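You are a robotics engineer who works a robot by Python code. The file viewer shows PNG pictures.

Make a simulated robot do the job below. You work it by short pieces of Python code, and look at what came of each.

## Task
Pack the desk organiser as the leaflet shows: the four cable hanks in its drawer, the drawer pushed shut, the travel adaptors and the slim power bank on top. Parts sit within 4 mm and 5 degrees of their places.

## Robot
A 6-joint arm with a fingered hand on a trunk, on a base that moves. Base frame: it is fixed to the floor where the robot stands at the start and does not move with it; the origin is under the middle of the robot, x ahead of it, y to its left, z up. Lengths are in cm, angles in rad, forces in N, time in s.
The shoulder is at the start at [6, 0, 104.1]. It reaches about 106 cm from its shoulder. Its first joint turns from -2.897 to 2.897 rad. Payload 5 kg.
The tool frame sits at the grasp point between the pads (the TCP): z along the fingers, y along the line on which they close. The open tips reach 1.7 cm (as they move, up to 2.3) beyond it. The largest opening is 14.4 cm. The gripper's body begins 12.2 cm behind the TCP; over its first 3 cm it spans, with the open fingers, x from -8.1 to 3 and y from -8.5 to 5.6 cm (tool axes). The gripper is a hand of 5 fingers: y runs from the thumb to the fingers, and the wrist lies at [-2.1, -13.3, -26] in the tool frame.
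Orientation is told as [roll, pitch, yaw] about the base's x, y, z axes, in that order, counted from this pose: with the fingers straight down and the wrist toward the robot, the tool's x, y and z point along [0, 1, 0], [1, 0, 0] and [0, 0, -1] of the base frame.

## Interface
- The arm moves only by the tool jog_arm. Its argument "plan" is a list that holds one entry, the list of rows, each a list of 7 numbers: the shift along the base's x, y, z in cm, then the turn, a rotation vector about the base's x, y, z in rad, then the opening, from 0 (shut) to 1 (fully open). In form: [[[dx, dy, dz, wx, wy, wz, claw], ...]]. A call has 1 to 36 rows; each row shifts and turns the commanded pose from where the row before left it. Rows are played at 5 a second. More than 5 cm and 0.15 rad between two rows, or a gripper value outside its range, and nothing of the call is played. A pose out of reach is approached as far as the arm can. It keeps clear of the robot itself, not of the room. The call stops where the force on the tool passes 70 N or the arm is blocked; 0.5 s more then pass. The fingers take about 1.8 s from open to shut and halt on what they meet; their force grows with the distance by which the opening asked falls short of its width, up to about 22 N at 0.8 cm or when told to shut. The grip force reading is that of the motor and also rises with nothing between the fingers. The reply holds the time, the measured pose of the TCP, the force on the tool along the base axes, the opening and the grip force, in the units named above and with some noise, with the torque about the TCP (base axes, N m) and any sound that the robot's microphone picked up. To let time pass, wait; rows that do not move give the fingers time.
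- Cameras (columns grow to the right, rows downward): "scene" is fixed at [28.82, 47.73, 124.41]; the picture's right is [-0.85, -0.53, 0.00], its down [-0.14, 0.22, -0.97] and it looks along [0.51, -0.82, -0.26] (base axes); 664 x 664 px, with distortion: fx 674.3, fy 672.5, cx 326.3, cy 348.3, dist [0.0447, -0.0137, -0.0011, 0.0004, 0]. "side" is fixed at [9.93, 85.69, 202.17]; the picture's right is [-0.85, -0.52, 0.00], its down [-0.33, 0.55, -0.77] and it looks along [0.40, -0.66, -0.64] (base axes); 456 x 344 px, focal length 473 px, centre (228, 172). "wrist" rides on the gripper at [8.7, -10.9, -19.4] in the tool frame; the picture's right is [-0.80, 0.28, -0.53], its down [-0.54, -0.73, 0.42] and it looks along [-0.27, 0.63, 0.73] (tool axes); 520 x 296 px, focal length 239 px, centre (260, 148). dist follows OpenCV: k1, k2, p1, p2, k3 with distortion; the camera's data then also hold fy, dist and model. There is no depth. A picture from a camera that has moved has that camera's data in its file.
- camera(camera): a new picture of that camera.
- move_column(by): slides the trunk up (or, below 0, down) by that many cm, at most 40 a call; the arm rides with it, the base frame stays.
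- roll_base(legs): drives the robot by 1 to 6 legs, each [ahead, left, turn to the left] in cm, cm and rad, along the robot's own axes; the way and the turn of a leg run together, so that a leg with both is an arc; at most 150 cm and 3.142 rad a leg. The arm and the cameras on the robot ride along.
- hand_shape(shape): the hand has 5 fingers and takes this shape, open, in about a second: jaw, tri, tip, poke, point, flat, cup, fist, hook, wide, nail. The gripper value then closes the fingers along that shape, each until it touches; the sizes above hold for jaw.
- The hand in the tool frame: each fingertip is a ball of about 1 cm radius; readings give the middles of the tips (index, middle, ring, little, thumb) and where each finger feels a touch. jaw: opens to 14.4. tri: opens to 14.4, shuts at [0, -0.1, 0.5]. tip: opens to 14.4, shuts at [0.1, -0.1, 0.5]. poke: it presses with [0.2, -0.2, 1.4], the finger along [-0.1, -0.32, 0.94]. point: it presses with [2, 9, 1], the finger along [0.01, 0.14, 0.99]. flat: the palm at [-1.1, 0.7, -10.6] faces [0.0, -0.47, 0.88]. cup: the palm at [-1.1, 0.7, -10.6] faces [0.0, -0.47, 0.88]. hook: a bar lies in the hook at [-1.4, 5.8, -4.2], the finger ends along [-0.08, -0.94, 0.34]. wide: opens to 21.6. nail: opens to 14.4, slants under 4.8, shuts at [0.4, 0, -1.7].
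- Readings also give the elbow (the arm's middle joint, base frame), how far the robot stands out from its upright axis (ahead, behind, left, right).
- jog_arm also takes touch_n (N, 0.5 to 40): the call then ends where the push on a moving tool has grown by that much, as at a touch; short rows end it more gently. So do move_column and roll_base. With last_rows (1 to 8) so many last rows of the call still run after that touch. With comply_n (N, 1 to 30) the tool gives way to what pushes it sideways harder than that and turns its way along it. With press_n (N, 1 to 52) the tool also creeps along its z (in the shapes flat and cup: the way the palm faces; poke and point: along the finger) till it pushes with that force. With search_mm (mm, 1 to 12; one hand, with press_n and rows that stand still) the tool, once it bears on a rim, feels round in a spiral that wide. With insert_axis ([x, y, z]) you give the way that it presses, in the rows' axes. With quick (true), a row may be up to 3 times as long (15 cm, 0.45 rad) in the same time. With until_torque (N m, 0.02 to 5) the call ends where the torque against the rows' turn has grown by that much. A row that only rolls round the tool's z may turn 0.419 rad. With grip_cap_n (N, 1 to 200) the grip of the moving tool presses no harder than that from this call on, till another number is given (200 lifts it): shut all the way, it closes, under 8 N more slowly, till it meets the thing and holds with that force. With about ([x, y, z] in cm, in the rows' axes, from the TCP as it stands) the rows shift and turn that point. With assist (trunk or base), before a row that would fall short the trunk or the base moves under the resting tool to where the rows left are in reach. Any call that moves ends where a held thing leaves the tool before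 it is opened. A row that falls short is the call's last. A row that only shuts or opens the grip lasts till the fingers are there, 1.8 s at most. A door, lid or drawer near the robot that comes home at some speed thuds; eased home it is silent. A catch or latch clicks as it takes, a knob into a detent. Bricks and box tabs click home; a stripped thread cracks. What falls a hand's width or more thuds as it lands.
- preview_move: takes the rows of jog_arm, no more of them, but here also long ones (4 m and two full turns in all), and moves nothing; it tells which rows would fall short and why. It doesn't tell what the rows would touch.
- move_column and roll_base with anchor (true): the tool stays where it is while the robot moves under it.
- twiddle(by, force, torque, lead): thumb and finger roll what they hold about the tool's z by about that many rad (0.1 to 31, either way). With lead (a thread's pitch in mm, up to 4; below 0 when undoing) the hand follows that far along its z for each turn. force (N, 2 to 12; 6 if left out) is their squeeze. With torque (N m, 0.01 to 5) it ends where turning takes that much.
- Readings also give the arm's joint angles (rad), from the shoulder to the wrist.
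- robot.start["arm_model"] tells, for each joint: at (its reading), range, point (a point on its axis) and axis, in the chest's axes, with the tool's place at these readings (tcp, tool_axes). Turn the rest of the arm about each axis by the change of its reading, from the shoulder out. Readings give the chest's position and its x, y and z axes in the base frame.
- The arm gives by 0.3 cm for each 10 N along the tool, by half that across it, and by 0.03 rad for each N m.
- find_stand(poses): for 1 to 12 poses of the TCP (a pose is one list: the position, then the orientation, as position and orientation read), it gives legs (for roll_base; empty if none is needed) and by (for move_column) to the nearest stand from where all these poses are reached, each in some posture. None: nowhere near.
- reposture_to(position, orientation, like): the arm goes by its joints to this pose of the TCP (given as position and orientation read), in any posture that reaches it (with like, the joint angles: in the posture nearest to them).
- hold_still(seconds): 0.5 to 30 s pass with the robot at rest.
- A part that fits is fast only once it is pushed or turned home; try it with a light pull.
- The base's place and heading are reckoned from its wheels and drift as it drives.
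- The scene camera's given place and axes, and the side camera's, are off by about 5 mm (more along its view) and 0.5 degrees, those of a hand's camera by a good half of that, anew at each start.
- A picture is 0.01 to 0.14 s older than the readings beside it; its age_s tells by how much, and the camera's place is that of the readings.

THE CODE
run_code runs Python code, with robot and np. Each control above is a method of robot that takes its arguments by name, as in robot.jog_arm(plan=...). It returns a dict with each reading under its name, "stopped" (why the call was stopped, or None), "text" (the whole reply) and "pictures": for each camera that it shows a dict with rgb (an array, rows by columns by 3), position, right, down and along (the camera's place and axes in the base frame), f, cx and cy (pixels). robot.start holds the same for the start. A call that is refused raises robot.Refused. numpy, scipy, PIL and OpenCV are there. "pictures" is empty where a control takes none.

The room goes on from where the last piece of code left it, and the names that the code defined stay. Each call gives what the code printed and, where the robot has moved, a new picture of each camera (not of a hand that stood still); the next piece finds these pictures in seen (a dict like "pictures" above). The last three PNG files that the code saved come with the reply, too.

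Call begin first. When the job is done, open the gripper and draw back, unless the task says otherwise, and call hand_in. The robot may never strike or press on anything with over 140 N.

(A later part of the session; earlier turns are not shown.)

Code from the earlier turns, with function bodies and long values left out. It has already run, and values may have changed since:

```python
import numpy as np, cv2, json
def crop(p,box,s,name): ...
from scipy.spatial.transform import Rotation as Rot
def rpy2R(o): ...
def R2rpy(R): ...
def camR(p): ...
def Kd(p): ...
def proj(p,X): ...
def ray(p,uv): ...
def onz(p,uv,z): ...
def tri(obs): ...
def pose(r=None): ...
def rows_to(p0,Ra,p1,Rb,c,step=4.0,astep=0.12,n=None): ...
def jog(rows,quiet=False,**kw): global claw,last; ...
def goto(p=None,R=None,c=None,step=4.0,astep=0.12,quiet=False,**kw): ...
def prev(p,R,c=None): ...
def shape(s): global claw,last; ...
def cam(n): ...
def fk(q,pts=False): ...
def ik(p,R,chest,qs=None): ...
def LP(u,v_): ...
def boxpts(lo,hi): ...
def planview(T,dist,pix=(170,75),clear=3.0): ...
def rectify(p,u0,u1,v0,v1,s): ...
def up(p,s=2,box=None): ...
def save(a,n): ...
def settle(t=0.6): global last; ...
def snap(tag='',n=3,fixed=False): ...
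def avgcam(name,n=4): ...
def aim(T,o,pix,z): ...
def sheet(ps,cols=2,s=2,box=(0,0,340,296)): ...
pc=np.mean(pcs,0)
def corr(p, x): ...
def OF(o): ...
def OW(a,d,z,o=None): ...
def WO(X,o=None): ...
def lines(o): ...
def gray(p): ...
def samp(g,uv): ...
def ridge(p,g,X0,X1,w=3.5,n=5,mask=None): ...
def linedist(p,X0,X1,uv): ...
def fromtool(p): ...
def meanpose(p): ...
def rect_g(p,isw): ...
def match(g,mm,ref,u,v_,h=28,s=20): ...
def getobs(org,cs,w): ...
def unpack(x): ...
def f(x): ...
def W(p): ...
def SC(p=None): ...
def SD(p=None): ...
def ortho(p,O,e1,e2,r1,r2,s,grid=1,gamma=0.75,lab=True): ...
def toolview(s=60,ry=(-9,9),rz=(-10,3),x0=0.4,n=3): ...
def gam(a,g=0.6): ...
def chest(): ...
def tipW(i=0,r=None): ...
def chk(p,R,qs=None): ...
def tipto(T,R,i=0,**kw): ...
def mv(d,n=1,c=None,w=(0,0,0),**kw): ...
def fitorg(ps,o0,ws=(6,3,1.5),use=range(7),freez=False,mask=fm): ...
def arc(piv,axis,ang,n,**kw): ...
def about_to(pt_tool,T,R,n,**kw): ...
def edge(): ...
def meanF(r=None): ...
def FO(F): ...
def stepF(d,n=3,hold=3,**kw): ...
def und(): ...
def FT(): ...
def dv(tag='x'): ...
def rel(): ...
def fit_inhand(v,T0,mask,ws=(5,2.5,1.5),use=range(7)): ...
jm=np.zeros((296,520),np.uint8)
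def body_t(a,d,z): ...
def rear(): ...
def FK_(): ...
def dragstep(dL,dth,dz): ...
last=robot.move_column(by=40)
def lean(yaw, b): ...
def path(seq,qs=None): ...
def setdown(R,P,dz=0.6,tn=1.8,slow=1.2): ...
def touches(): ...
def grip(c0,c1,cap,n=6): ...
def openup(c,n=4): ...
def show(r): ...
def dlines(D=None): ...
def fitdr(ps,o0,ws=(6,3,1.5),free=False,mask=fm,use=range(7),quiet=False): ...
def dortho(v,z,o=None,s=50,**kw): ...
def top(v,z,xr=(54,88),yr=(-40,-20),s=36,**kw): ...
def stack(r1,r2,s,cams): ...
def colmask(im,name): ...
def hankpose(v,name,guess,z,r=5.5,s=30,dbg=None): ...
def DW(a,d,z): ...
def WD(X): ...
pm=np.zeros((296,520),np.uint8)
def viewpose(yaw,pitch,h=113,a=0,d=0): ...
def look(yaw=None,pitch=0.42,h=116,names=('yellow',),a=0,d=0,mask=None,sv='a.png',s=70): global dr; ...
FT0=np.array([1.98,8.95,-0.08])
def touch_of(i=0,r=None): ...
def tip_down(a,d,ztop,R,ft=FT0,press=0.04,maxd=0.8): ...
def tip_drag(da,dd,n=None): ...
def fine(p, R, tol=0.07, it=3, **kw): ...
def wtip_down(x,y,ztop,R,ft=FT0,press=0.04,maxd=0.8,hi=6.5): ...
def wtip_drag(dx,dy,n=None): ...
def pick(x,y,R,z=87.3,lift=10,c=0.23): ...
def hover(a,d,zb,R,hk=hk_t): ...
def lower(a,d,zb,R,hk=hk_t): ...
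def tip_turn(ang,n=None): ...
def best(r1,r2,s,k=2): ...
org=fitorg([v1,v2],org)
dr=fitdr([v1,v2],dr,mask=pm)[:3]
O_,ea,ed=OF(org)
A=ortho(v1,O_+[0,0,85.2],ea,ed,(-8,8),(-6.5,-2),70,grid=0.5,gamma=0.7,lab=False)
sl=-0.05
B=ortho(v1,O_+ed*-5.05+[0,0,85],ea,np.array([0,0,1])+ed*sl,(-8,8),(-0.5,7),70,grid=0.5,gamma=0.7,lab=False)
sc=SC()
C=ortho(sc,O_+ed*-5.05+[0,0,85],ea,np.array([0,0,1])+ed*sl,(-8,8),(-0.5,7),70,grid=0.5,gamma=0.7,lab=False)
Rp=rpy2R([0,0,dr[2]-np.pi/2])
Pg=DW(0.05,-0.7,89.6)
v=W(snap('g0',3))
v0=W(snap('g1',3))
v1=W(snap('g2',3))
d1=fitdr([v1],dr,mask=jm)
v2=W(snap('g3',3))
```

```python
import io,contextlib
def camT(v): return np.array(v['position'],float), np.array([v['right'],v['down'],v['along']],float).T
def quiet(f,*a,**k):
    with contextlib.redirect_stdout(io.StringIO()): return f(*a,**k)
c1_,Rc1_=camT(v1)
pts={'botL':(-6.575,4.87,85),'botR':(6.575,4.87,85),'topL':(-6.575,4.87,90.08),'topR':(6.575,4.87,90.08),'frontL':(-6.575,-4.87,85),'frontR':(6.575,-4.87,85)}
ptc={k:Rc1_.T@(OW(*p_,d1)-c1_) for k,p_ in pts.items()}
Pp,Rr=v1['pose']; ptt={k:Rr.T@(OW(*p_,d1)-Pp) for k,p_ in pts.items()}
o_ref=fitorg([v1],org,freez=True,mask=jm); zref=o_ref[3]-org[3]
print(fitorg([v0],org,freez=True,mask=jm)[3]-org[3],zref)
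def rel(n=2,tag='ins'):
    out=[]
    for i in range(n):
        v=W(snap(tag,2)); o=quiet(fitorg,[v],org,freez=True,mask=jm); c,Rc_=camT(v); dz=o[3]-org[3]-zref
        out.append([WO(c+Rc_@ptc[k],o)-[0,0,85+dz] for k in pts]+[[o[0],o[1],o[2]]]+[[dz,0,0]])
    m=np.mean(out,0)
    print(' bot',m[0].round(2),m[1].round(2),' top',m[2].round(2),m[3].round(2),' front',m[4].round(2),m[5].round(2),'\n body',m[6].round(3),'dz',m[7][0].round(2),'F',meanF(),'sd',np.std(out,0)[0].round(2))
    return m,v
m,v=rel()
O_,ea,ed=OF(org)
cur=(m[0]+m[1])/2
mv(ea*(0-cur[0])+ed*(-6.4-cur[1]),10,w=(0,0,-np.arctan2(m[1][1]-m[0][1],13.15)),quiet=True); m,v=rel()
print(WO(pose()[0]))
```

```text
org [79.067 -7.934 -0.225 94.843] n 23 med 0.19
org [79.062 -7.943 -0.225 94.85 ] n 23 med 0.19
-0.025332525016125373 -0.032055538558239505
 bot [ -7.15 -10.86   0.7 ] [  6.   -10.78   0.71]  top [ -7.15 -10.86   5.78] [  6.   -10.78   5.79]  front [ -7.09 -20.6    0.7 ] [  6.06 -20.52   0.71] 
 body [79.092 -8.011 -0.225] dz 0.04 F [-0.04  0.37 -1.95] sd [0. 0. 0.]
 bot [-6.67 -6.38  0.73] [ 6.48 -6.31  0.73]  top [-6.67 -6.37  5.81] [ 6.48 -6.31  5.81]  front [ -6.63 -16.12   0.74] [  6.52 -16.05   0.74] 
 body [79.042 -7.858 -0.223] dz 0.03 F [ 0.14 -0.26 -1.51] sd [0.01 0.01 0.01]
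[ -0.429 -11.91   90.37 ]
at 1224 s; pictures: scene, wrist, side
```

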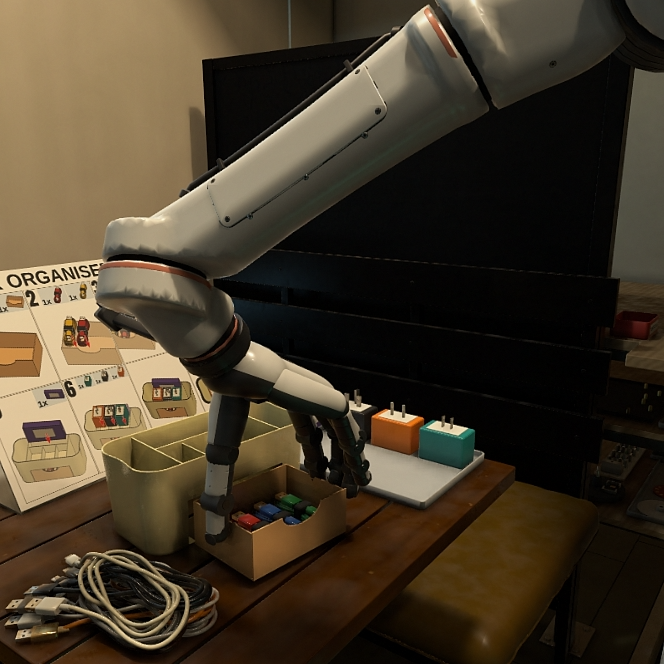

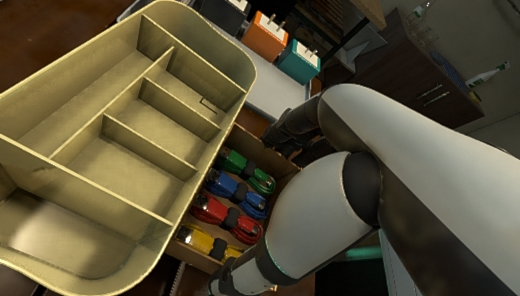

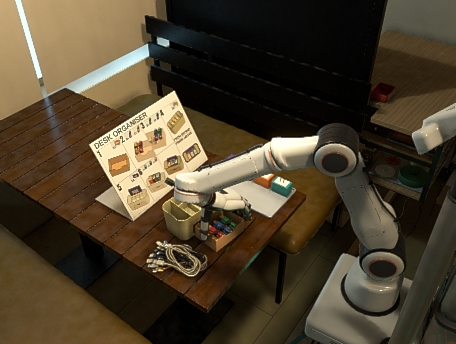

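```python
bot_t=(ptt['botL']+ptt['botR'])/2; top_t=(ptt['topL']+ptt['topR'])/2
def rot_about(pt,w,shift=(0,0,0),n=8):
    p0,Ra=pose(); return about_to(pt,p0+Ra@pt+np.array(shift,float),Rot.from_rotvec(w).as_matrix()@Ra,n,quiet=True)
rot_about(bot_t,-0.08*ea+np.array([0,0,-0.005]),ea*0.16+np.array([0,0,-0.45]))
m,v=rel()
```

```text
bot [-6.4  -6.31  0.29] [ 6.75 -6.34  0.28]  top [-6.4  -5.91  5.35] [ 6.75 -5.94  5.35]  front [ -6.42 -16.02   1.05] [  6.73 -16.05   1.05] 
 body [79.055 -8.033 -0.225] dz -0.05 F [ 0.17  0.06 -1.83] sd [0.   0.01 0.  ]
at 1227 s; pictures: scene, wrist, side
```

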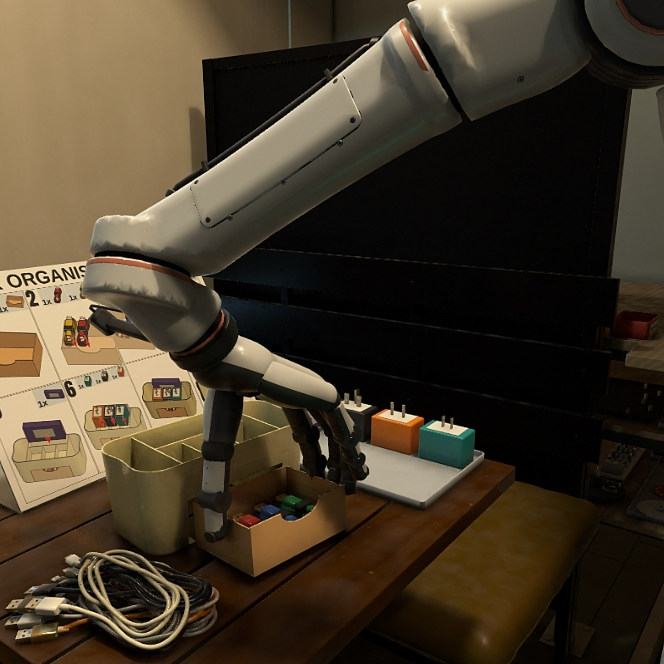

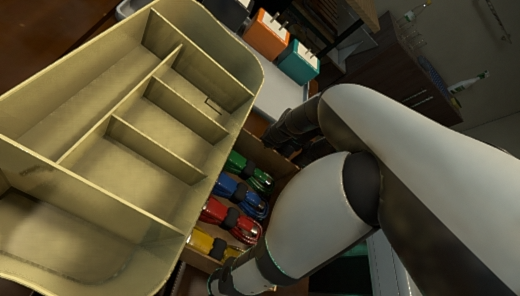

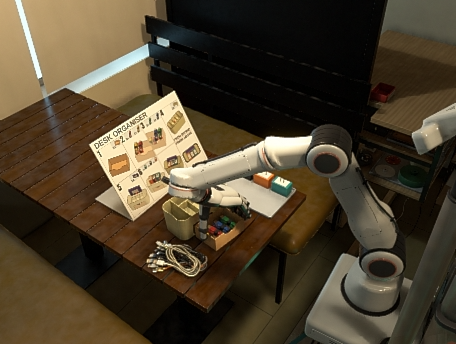

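```python
mv(ea*-0.11+ed*0.4+[0,0,-0.17],5,quiet=True); m,v=rel()
cur=(m[0]+m[1])/2
if abs(cur[0]-0.06)>0.04 or abs(cur[2]-0.1)>0.06:
    mv(ea*(0.06-cur[0])+np.array([0,0,0.1-cur[2]]),3,quiet=True); m,v=rel()
```

```text
bot [-6.57 -5.99  0.19] [ 6.58 -6.03  0.16]  top [-6.56 -5.59  5.25] [ 6.59 -5.63  5.22]  front [ -6.6  -15.7    0.95] [  6.55 -15.74   0.92] 
 body [79.117 -7.968 -0.225] dz -0.02 F [-0.06 -0.03 -1.84] sd [0.   0.01 0.01]
 bot [-6.52 -5.91  0.14] [ 6.63 -5.94  0.12]  top [-6.51 -5.51  5.21] [ 6.64 -5.54  5.18]  front [ -6.54 -15.62   0.91] [  6.61 -15.65   0.88] 
 body [79.101 -8.022 -0.225] dz 0.02 F [ 0.08  0.38 -1.25] sd [0.01 0.01 0.01]
at 1230 s; pictures: scene, wrist, side
```

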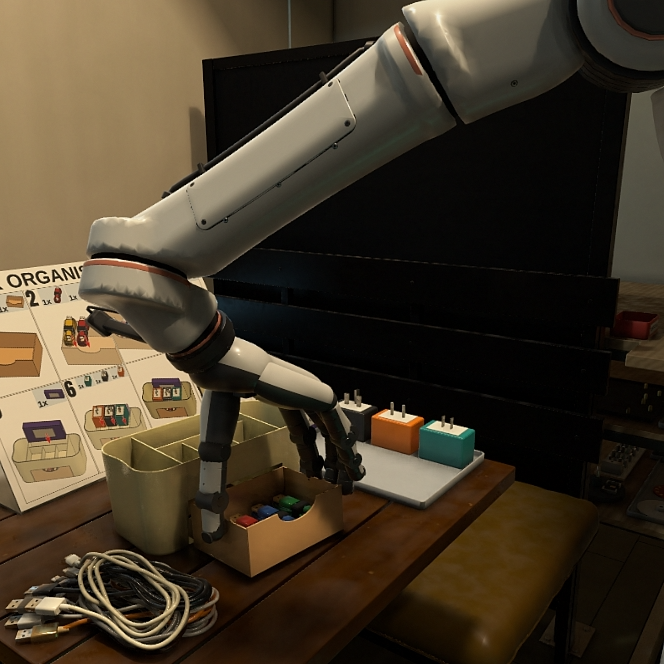

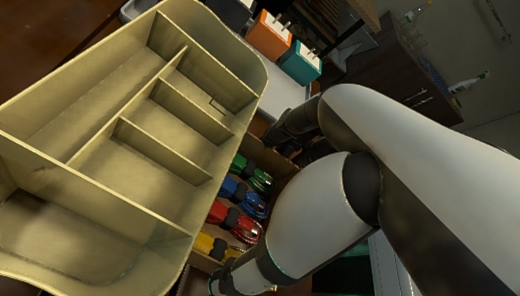

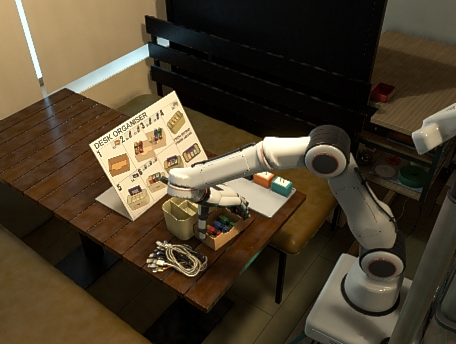

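```python
sA=avgcam('scene',3)
mv(ed*0.65,8,quiet=True); m,v=rel()
sB=avgcam('scene',3)
save(np.hstack([up(s_['rgb'][430:600,90:300],3) for s_ in (sA,sB)]),'a.png')
```

```text
bot [-6.5  -5.22  0.12] [ 6.65 -5.26  0.1 ]  top [-6.49 -4.83  5.19] [ 6.66 -4.87  5.16]  front [ -6.53 -14.93   0.88] [  6.62 -14.97   0.85] 
 body [79.044 -7.932 -0.224] dz -0.1 F [ 0.11 -0.34 -1.74] sd [0. 0. 0.]
at 1233 s; pictures: scene, wrist, side, a.png
```

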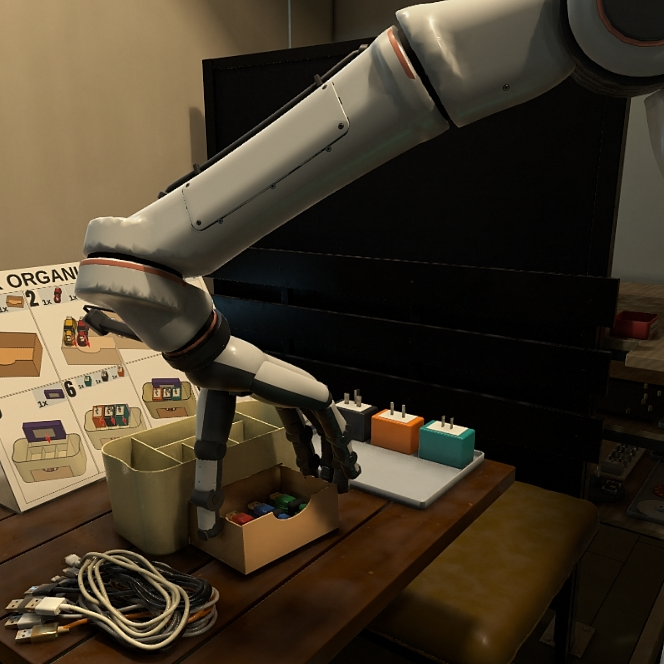

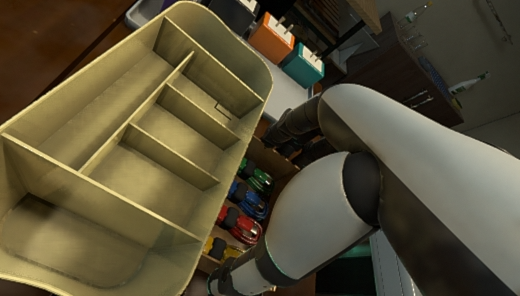

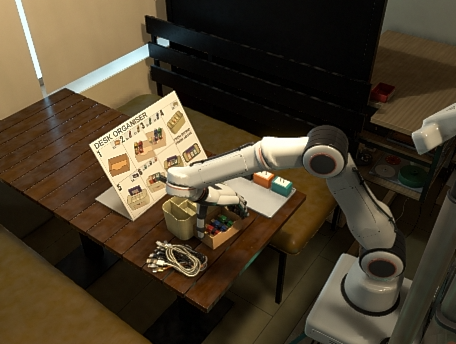

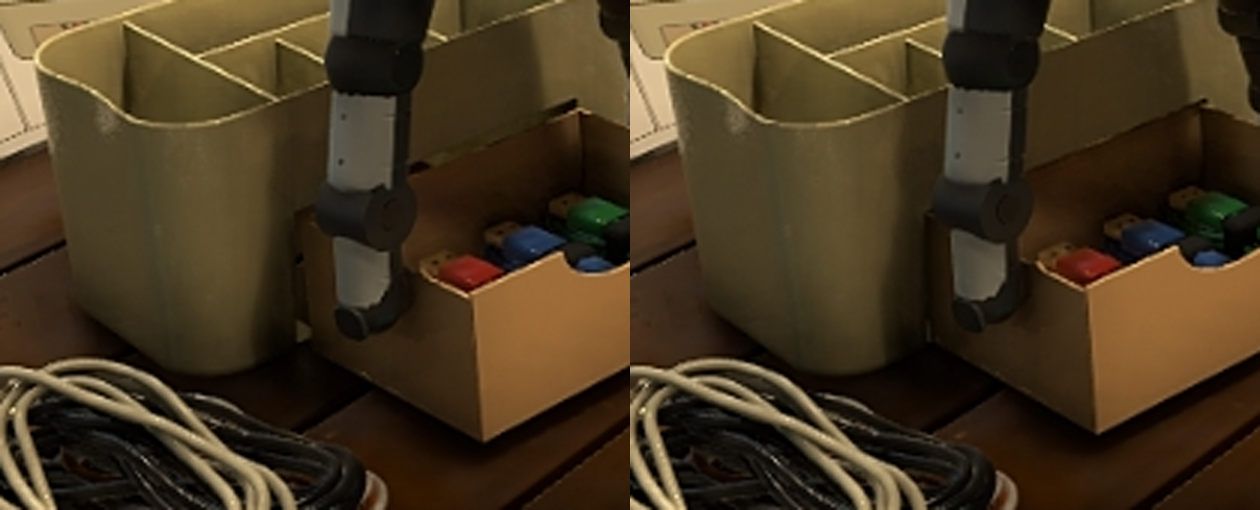

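```python
mv([0,0,0.17],3,quiet=True); m,v=rel()
cur=(m[0]+m[1])/2
rot_about(top_t,0.075*ea,np.array([0,0,np.clip(0.28-cur[2],-0.05,0.1)]),n=10); m,v=rel()
mv(ed*0.4,5,quiet=True); m,v=rel()
sB=avgcam('scene',3)
save(np.hstack([up(s_['rgb'][430:600,90:300],3) for s_ in (sA,sB)]),'a.png')
```

```text
bot [-6.45 -5.28  0.31] [ 6.7  -5.33  0.29]  top [-6.44 -4.88  5.37] [ 6.71 -4.93  5.36]  front [ -6.48 -14.99   1.07] [  6.67 -15.04   1.06] 
 body [79.033 -8.023 -0.223] dz 0.01 F [ 0.27 -0.29 -1.07] sd [0. 0. 0.]
 bot [-6.47 -4.83  0.3 ] [ 6.68 -4.95  0.3 ]  top [-6.47 -4.81  5.38] [ 6.68 -4.93  5.38]  front [ -6.56 -14.57   0.34] [  6.59 -14.69   0.33] 
 body [78.996 -7.959 -0.224] dz -0.03 F [ 0.06  0.22 -1.41] sd [0. 0. 0.]
 bot [-6.45 -4.38  0.27] [ 6.7  -4.51  0.27]  top [-6.45 -4.36  5.35] [ 6.7  -4.5   5.35]  front [ -6.55 -14.12   0.3 ] [  6.6  -14.25   0.31] 
 body [79.037 -8.024 -0.224] dz 0.03 F [-0.4   0.38 -1.37] sd [0. 0. 0.]
at 1241 s; pictures: scene, wrist, side, a.png
```

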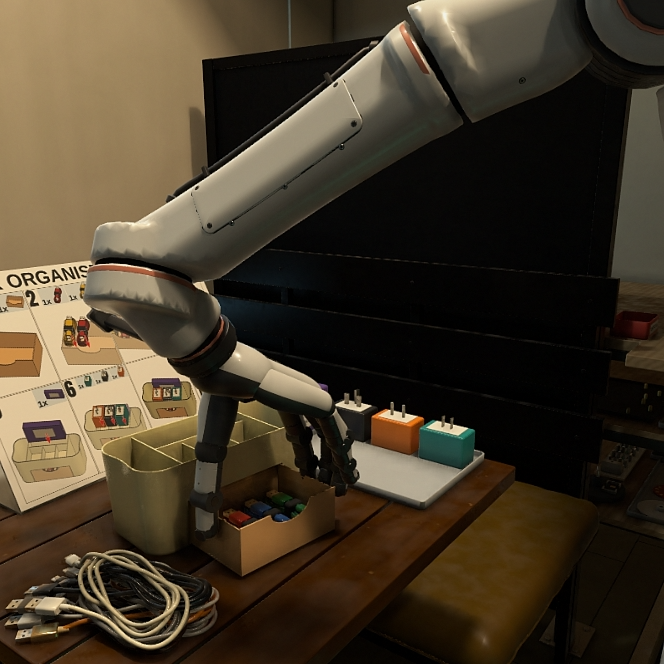

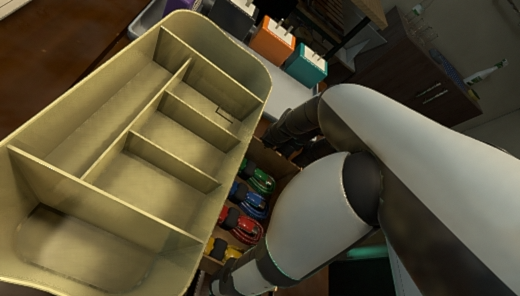

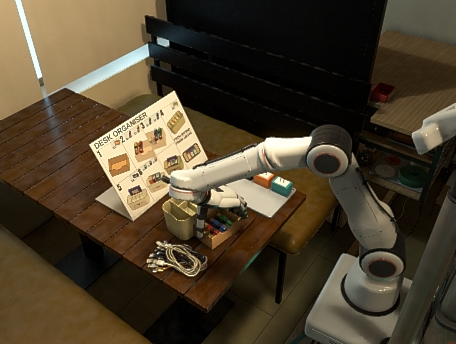

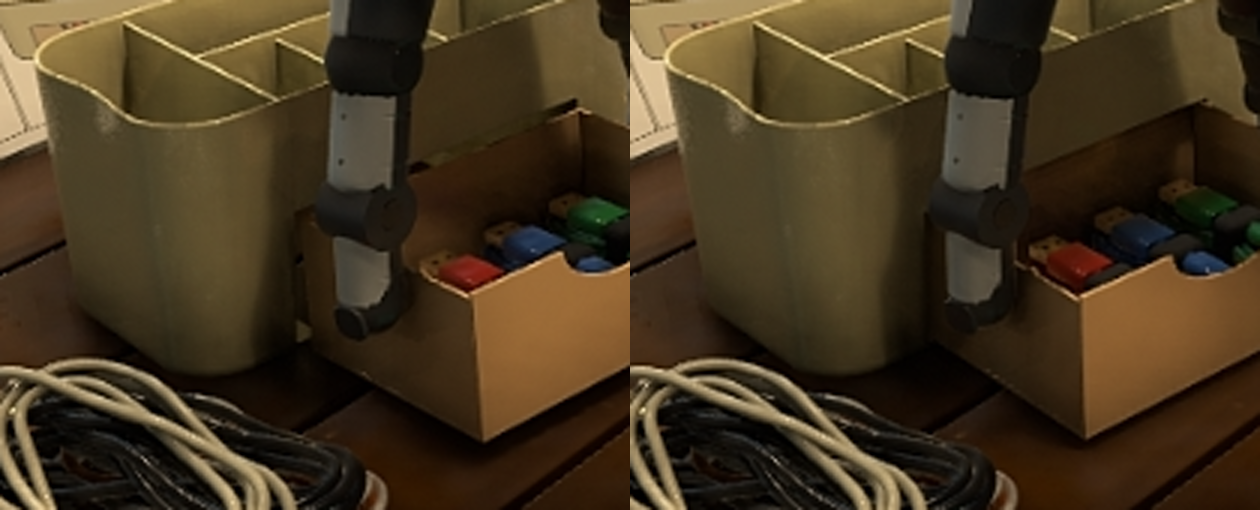

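```python
rot_about(bot_t,np.array([0,0,0.01]),ed*0.8+ea*-0.04+np.array([0,0,-0.02]),n=8); m,v=rel()
mv(ed*0.8,8,quiet=True); m,v=rel(); touches(); print(WO(pose()[0]))
rot_about(bot_t,0.022*ea,np.array([0,0,-0.03]),n=5); m,v=rel(); touches()
```

```text
bot [-6.5  -3.69  0.27] [ 6.65 -3.7   0.29]  top [-6.5  -3.66  5.35] [ 6.65 -3.68  5.37]  front [ -6.51 -13.43   0.32] [  6.64 -13.44   0.34] 
 body [79.037 -7.946 -0.223] dz -0.0 F [-0.41  0.17 -1.32] sd [0. 0. 0.]
 bot [-6.49 -2.97  0.25] [ 6.66 -2.95  0.28]  top [-6.5  -2.95  5.33] [ 6.65 -2.92  5.36]  front [ -6.47 -12.71   0.3 ] [  6.68 -12.69   0.33] 
 body [79.102 -8.002 -0.227] dz -0.01 F [-0.32  0.2  -2.05] sd [0.   0.01 0.  ]
['touch: [[0.91, 6.69, -0.39], [-1.6, 6.72, 0.56], [-3.84, 6.79, 0.11], -, [0.11, -6.36, -0.41]]'] 12.92 11.5
[-0.183 -8.325 89.86 ]
 bot [-6.46 -2.99  0.27] [ 6.69 -2.85  0.28]  top [-6.46 -3.09  5.35] [ 6.69 -2.95  5.36]  front [ -6.35 -12.73   0.09] [  6.8  -12.59   0.1 ] 
 body [79.15  -7.994 -0.228] dz 0.08 F [-0.22  0.03 -1.75] sd [0. 0. 0.]
['touch: [[0.93, 6.64, -0.41], [-1.64, 6.71, 0.64], [-3.93, 6.66, 0.07], -, [0.08, -6.44, -0.41]]'] 12.92 11.4
at 1249 s; pictures: scene, wrist, side
```

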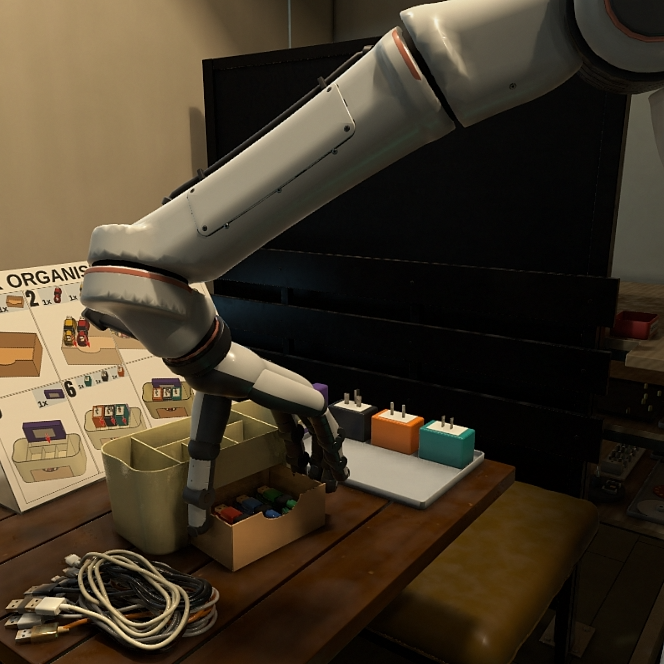

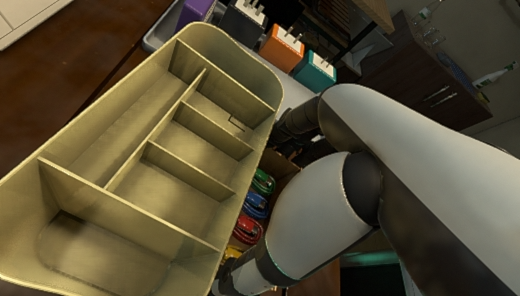

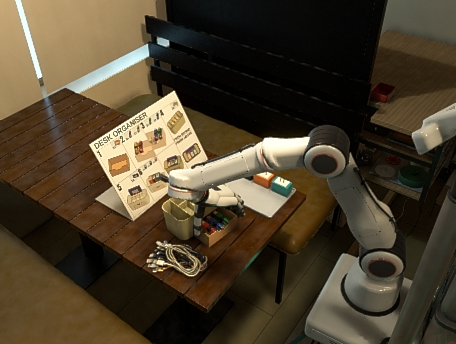

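```python
mv([0,0,-0.08],2,quiet=True); m,v=rel()
jog([[0,0,0,0,0,0,0.86]]*3,grip_cap_n=4,quiet=True); openup(0.95,4); openup(1.0,4)
mv(np.array([0,0,3])-ed*0.3,5,quiet=True); mv(np.array([0,0,8])-ed*2,4,quiet=True)
shape('point')
dr=np.r_[OW(0,-7.8,0)[:2],org[2]]
v=look(d=-3,h=117)
o=fitorg([v],org,mask=pm); print(WO(DW(0,0,85),o),dr[2]-o[2])
```

```text
bot [-6.47 -2.94  0.18] [ 6.68 -2.81  0.21]  top [-6.48 -3.04  5.26] [ 6.67 -2.91  5.29]  front [ -6.37 -12.68  -0.  ] [  6.77 -12.55   0.02] 
 body [79.176 -8.025 -0.228] dz 0.09 F [-0.09  0.1  -1.84] sd [0. 0. 0.]
['touch: [[0.89, 6.35, -0.26], -, -, -, [0.14, -6.9, -0.38]]'] 13.47 0.6
['touch: [[0.95, 6.25, -0.34], -, -, -, -]'] 14.28 0.2
t 1260.1 pos [68.6, -5.42, 100.68] ori [0.012, -0.001, -1.797] F [0.3, -0.7, 0.6] w 0.0 gf 0.0 stop 
[[2.01, 9.0, -0.12], [-1.23, -0.98, -7.82], [-3.52, -1.36, -8.66], [-5.15, -1.48, -8.97], [2.62, 4.7, -3.9]]
drawer [71.483 -5.976 -0.226  6.49   4.77  90.08 ] n 12 med 0.08
org [79.147 -7.916 -0.236 94.875] n 20 med 0.19
[-0.097 -7.905 85.   ] 0.009225138434827335
at 1262 s; pictures: scene, wrist, side, a.png
```

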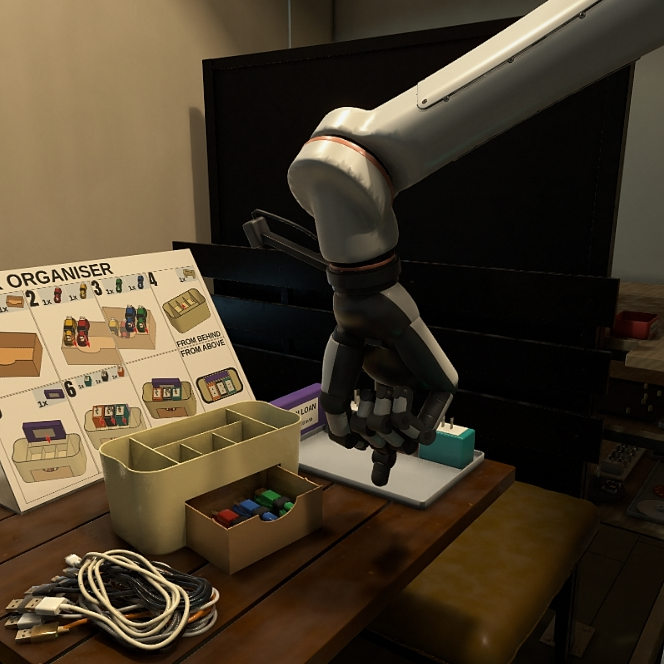

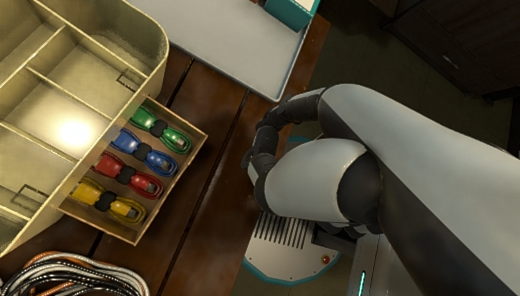

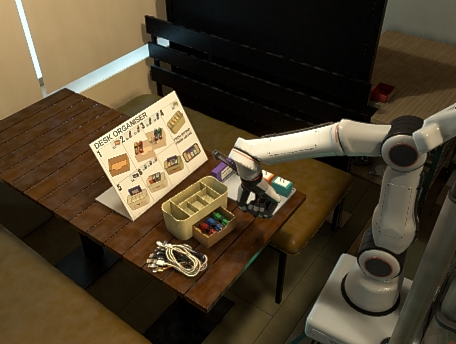

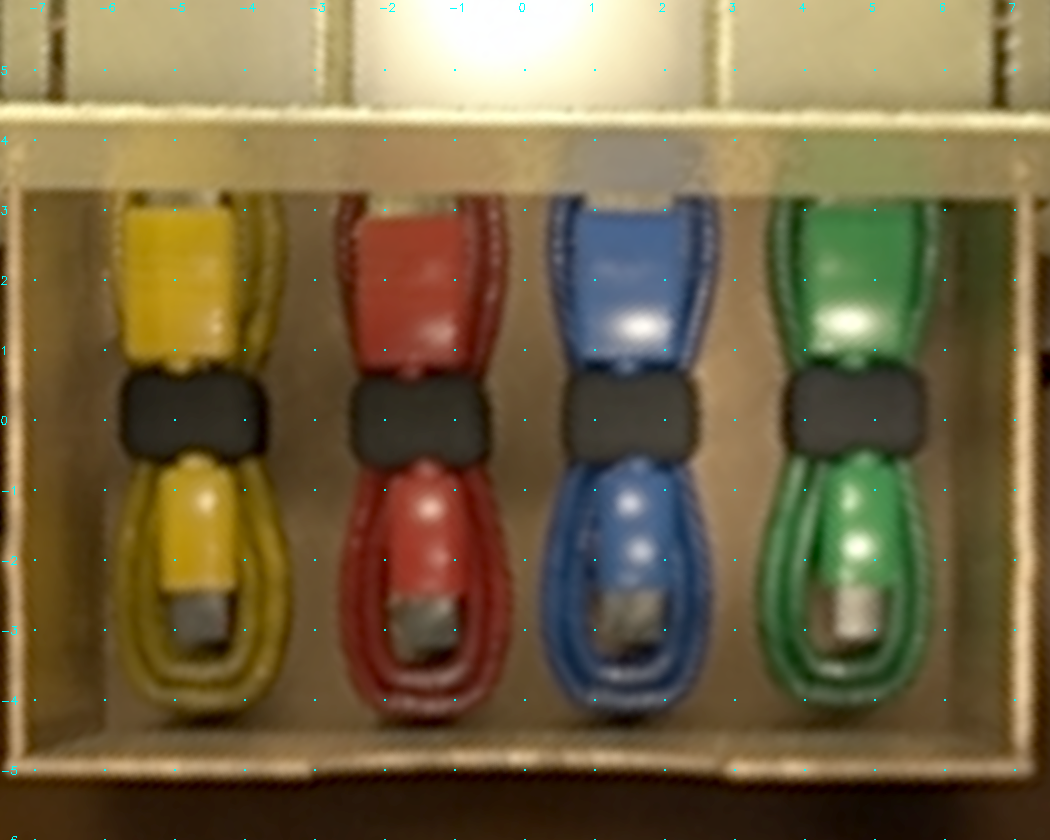

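```python
org=o.copy(); O_,ea,ed=OF(org)
Rq=Rot.from_rotvec(0.25*ea).as_matrix()@rpy2R([0,0,org[2]-np.pi/2])
def tp(a,d,z): return OW(a,d,z)-Rq@FT0
path([(tp(0,-14.8,97),Rq),(tp(0,-14.8,87.3),Rq),(tp(0,-7.6,87.3),Rq)])
goto(tp(0,-14.8,97),Rq,step=2.5,quiet=True); goto(tp(0,-14.8,89),Rq,step=2,quiet=True,touch_n=3); print(fine(tp(0,-14.4,87.3),Rq)); touches(); print(WO(tipW()))
sA=avgcam('scene',3)
for i in range(4):
    r=mv(ed*1.0,8,quiet=True); settle(0.8); print(WO(tipW()),touch_of(),meanF())
sB=avgcam('scene',3)
save(np.hstack([up(s_['rgb'][390:600,90:370],2.5) for s_ in (sA,sB)]),'a.png')
```

```text
[65.    4.68 96.43] [ 0.25 -0.   -1.81] [-0.58  0.25  1.83 -1.14  1.76  2.12] err 0.00
[65.    4.68 86.73] [ 0.25 -0.   -1.81] [-0.58  0.38  1.91 -1.06  1.53  2.34] err 0.00
[72.    3.   86.73] [ 0.25 -0.   -1.81] [-0.49  0.5   1.72 -1.1   1.54  2.23] err 0.00
[ 0.062 -0.062  0.037]
[] 13.64 0.1
[ -0.03  -14.255  87.182]
[ -0.087 -13.549  87.145] [2.78, 8.97, 0.23] [-0.72  0.26  0.04]
[ -0.062 -12.411  87.135] [2.84, 8.95, 0.2] [-0.32  0.13 -0.03]
[ -0.177 -11.474  86.994] None [-0.19  0.05  0.1 ]
[ -0.02  -10.459  87.164] None [ 0.01 -0.17 -0.09]
at 1285 s; pictures: scene, wrist, side, a.png
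```

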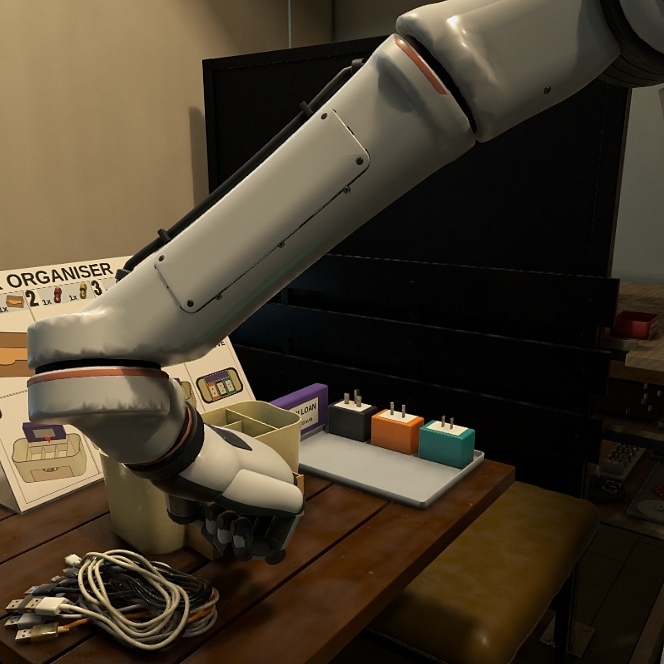

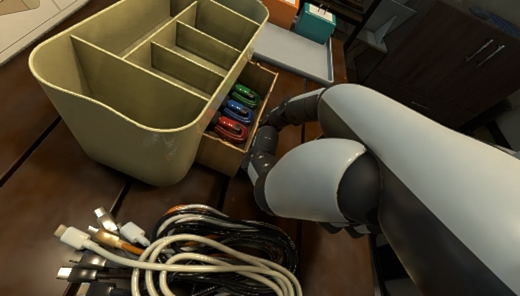

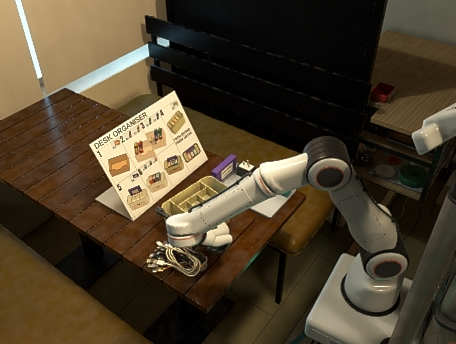

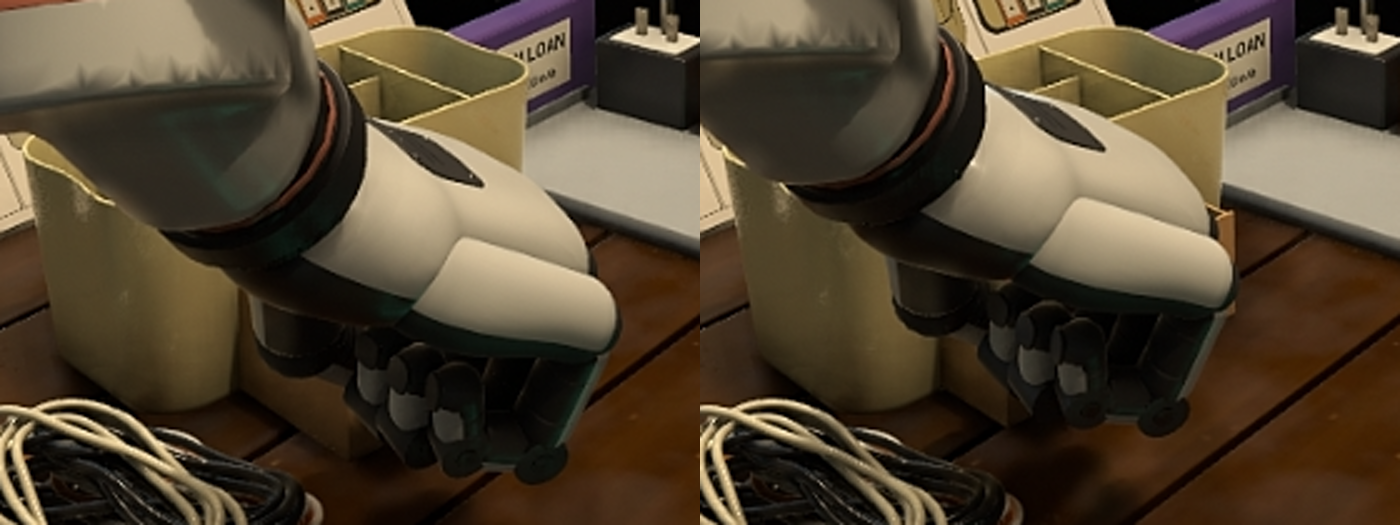

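```python
for i in range(3):
    r=mv(ed*0.9,8,quiet=True); settle(0.8); print(WO(tipW()),touch_of(),meanF()); touches()
v=W(snap('p1',3)); print(fitorg([v],org,mask=pm))
save(up(v['rgb'][:220,:340],3),'a.png')
```

```text
[-0.119 -9.469 87.157] None [-0.12 -0.03  0.09]
[] 13.63 0.0
[ 0.15  -8.799 87.28 ] None [-0.15 -0.1   0.04]
[] 13.63 0.0
[ 0.005 -7.619 87.224] None [-0.23  0.05 -0.03]
[] 13.63 0.1
org [79.225 -7.632 -0.237 94.875] n 31 med 0.21
[79.225 -7.632 -0.237 94.875  6.764  5.487  2.15  93.82   2.26  93.78 ]
at 1294 s; pictures: scene, wrist, side, a.png
```

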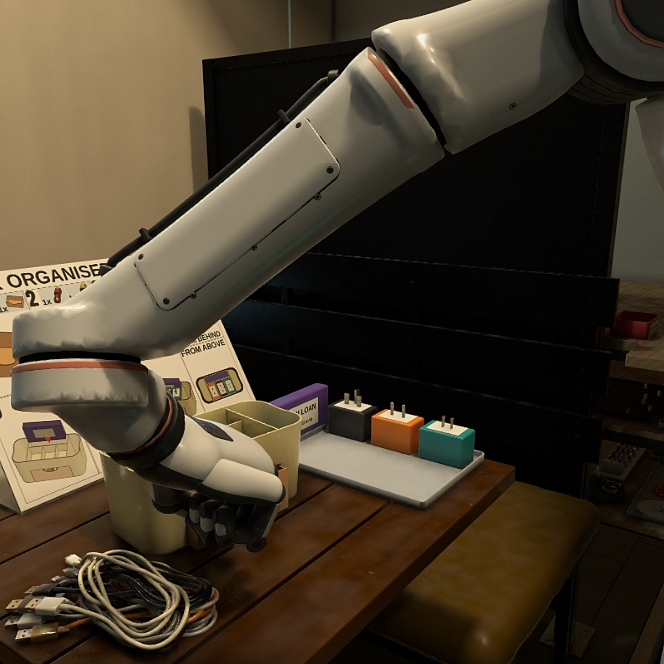

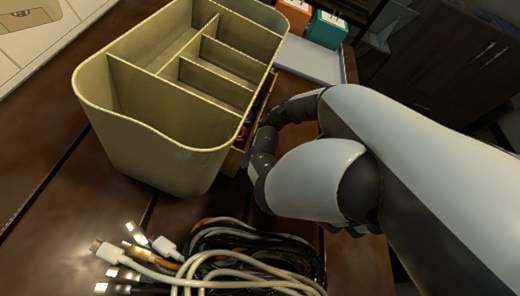

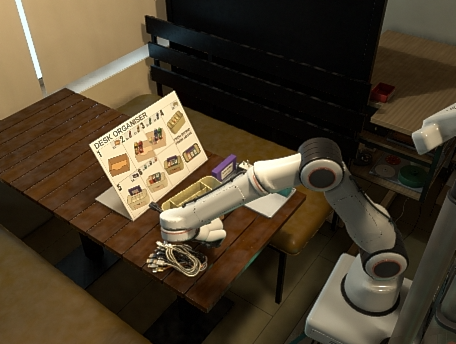

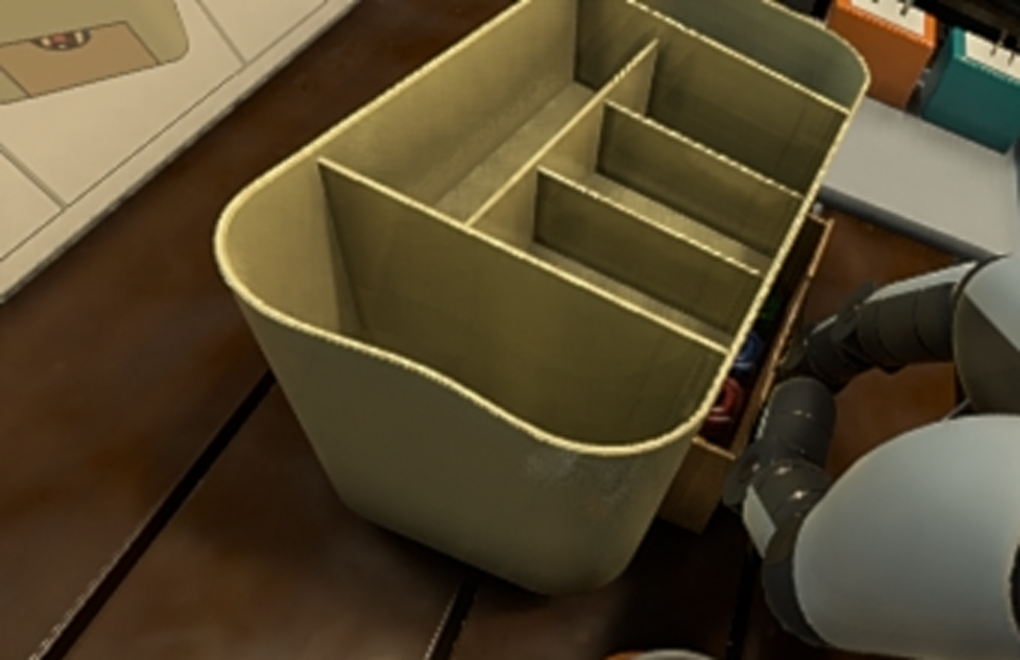

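```python
mv(-ed*2,4,quiet=True); mv(np.array([0,0,12])-ed*1,4,quiet=True)
Rv=rpy2R([0,0.1,org[2]-0.6]); pv_=OW(0,-9,120)-Rv@pc
goto(pv_,Rv,step=3,quiet=True); v=W(snap('p2',4)); org=fitorg([v],org,mask=pm); O_,ea,ed=OF(org)
A=ortho(v,O_+[0,0,90.3],ea,ed,(-9,9),(-9,-3),60,grid=0.5,lab=False)
Rs_=rpy2R([0,0,0.56]); goto([66,-16,103],Rs_,step=3,quiet=True); shape('jaw'); ims=[]
for c_ in (0.88,0.73):
    openup(c_,5); Pp,Rr=pose(); sc=SC()
    ims.append(ortho(sc,Pp,-Rr[:,1],-Rr[:,2],(-11,11),(-3,14),30,gamma=0.6)); print(last['fingertips'])
save(A,'a.png'); save(np.hstack(ims),'b.png')
```

```text
org [79.359 -7.899 -0.235 94.875] n 29 med 0.01
t 1303.5 pos [65.94, -15.91, 102.72] ori [-0.002, 0.0, 0.56] F [1.1, -0.4, 0.3] w 13.32 gf 0.0 stop 
[[0.93, 8.06, 0.46], [-1.57, 7.8, 0.52], [-3.91, 7.77, 0.1], [-5.9, 7.14, -2.17], [0.03, -7.64, 0.43]]
[] 12.77 0.1
[[0.79, 7.3, 0.62], [-1.57, 7.26, 0.58], [-3.9, 7.42, 0.07], [-5.9, 7.14, -2.17], [-0.07, -7.45, 0.37]]
[] 10.4 0.1
[[0.78, 6.27, 0.58], [-1.52, 6.33, 0.54], [-3.9, 6.49, 0.05], [-5.98, 6.31, -1.88], [0.04, -6.35, 0.41]]
at 1308 s; pictures: scene, wrist, side, a.png, b.png
```

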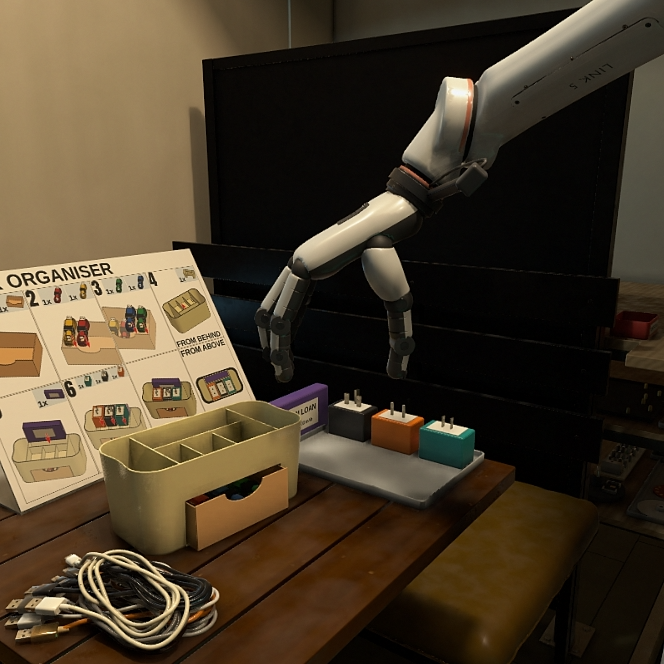

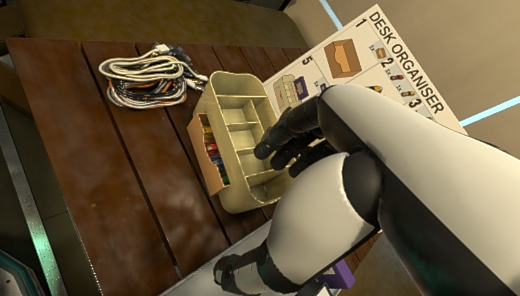

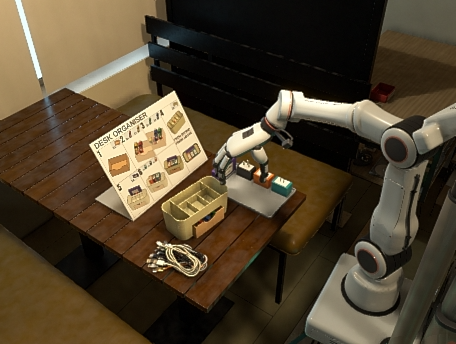

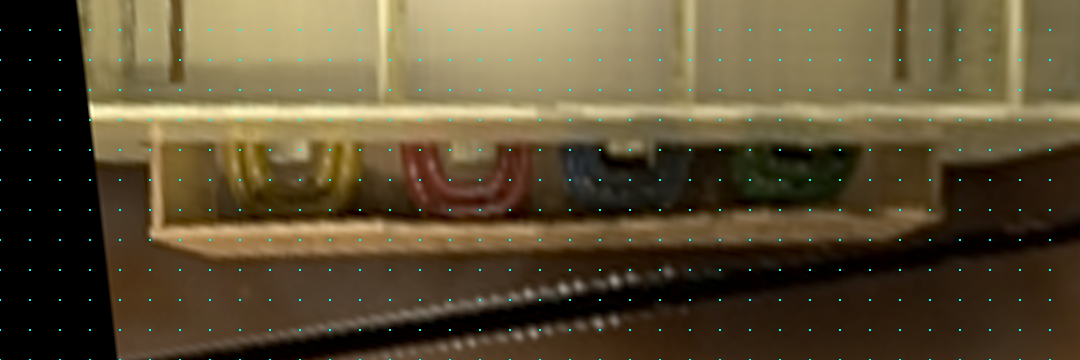

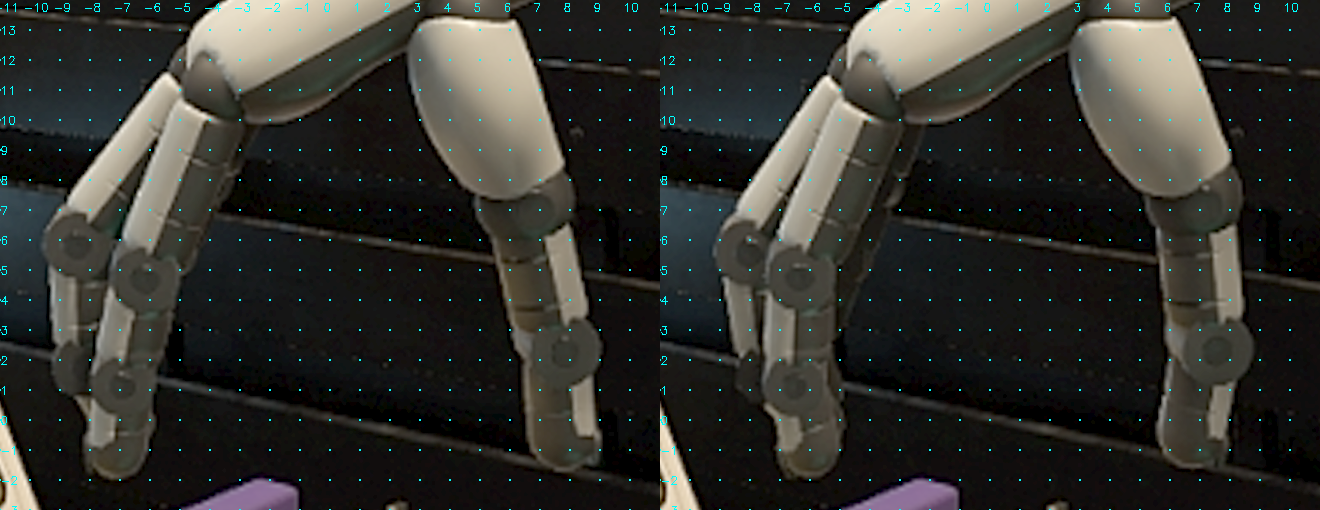

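```python
Rj=Rot.from_rotvec(0.3*ea).as_matrix()@rpy2R([0,0,org[2]]); print(R2rpy(Rj))
th_t=np.array([0,-8.3,0.35])
Pj=OW(-4.2,-8.35,89.0)-Rj@th_t
for t_ in [(0.9,8.2,0.5),(-1.6,8.2,0.6),(-3.9,8.3,0),(-6.1,8,-2.7)]: print(WO(Pj+Rj@np.array(t_)))
path([pose(),(Pj+[0,0,11],Rj),(Pj,Rj)])
openup(1.0,3)
goto(Pj+[0,0,11],Rj,step=3,quiet=True); goto(Pj+[0,0,3.5],Rj,step=1.5,quiet=True,touch_n=3); print(fine(Pj+[0,0,3],Rj)); touches()
r=goto(Pj,Rj,step=0.4,quiet=True,touch_n=2.2); settle(0.8); touches(); print(meanF()); print([WO(tipW(i)).round(2) for i in range(5)])
v=W(snap('j0',3)); print(fitorg([v],org,mask=jm)[:3])
```

```text
[-0.    -0.3   -0.235]
[-5.1    7.457 93.733]
[-2.6    7.487 93.637]
[-0.3    7.405 94.24 ]
[ 1.9    6.321 96.731]
[ 65.97 -15.85 102.92] [-0.    0.    0.56] [ 0.41 -0.07  2.    0.37  1.08 -1.6 ] err 0.00
[ 79.83  -3.69 102.79] [-0.   -0.3  -0.23] [-0.17  0.    2.06 -1.2   0.43  1.2 ] err 0.00
[79.83 -3.69 91.79] [-0.   -0.3  -0.23] [-0.17  0.17  2.17 -1.96  0.39  2.03] err 0.00
[] 13.99 0.1
[-0.056 -0.107  0.063]
[] 13.98 0.2
[] 13.87 0.0
[0.29 0.39 0.16]
[array([-5.18,  7.36, 93.71]), array([-2.6 ,  7.53, 93.61]), array([-0.44,  7.39, 94.1 ]), array([ 1.72,  6.1 , 96.35]), array([-4.27, -8.31, 88.99])]
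org [79.329 -7.791 -0.231 94.875] n 4 med 0.0
[79.329 -7.791 -0.231]
at 1326 s; pictures: scene, wrist, side
```

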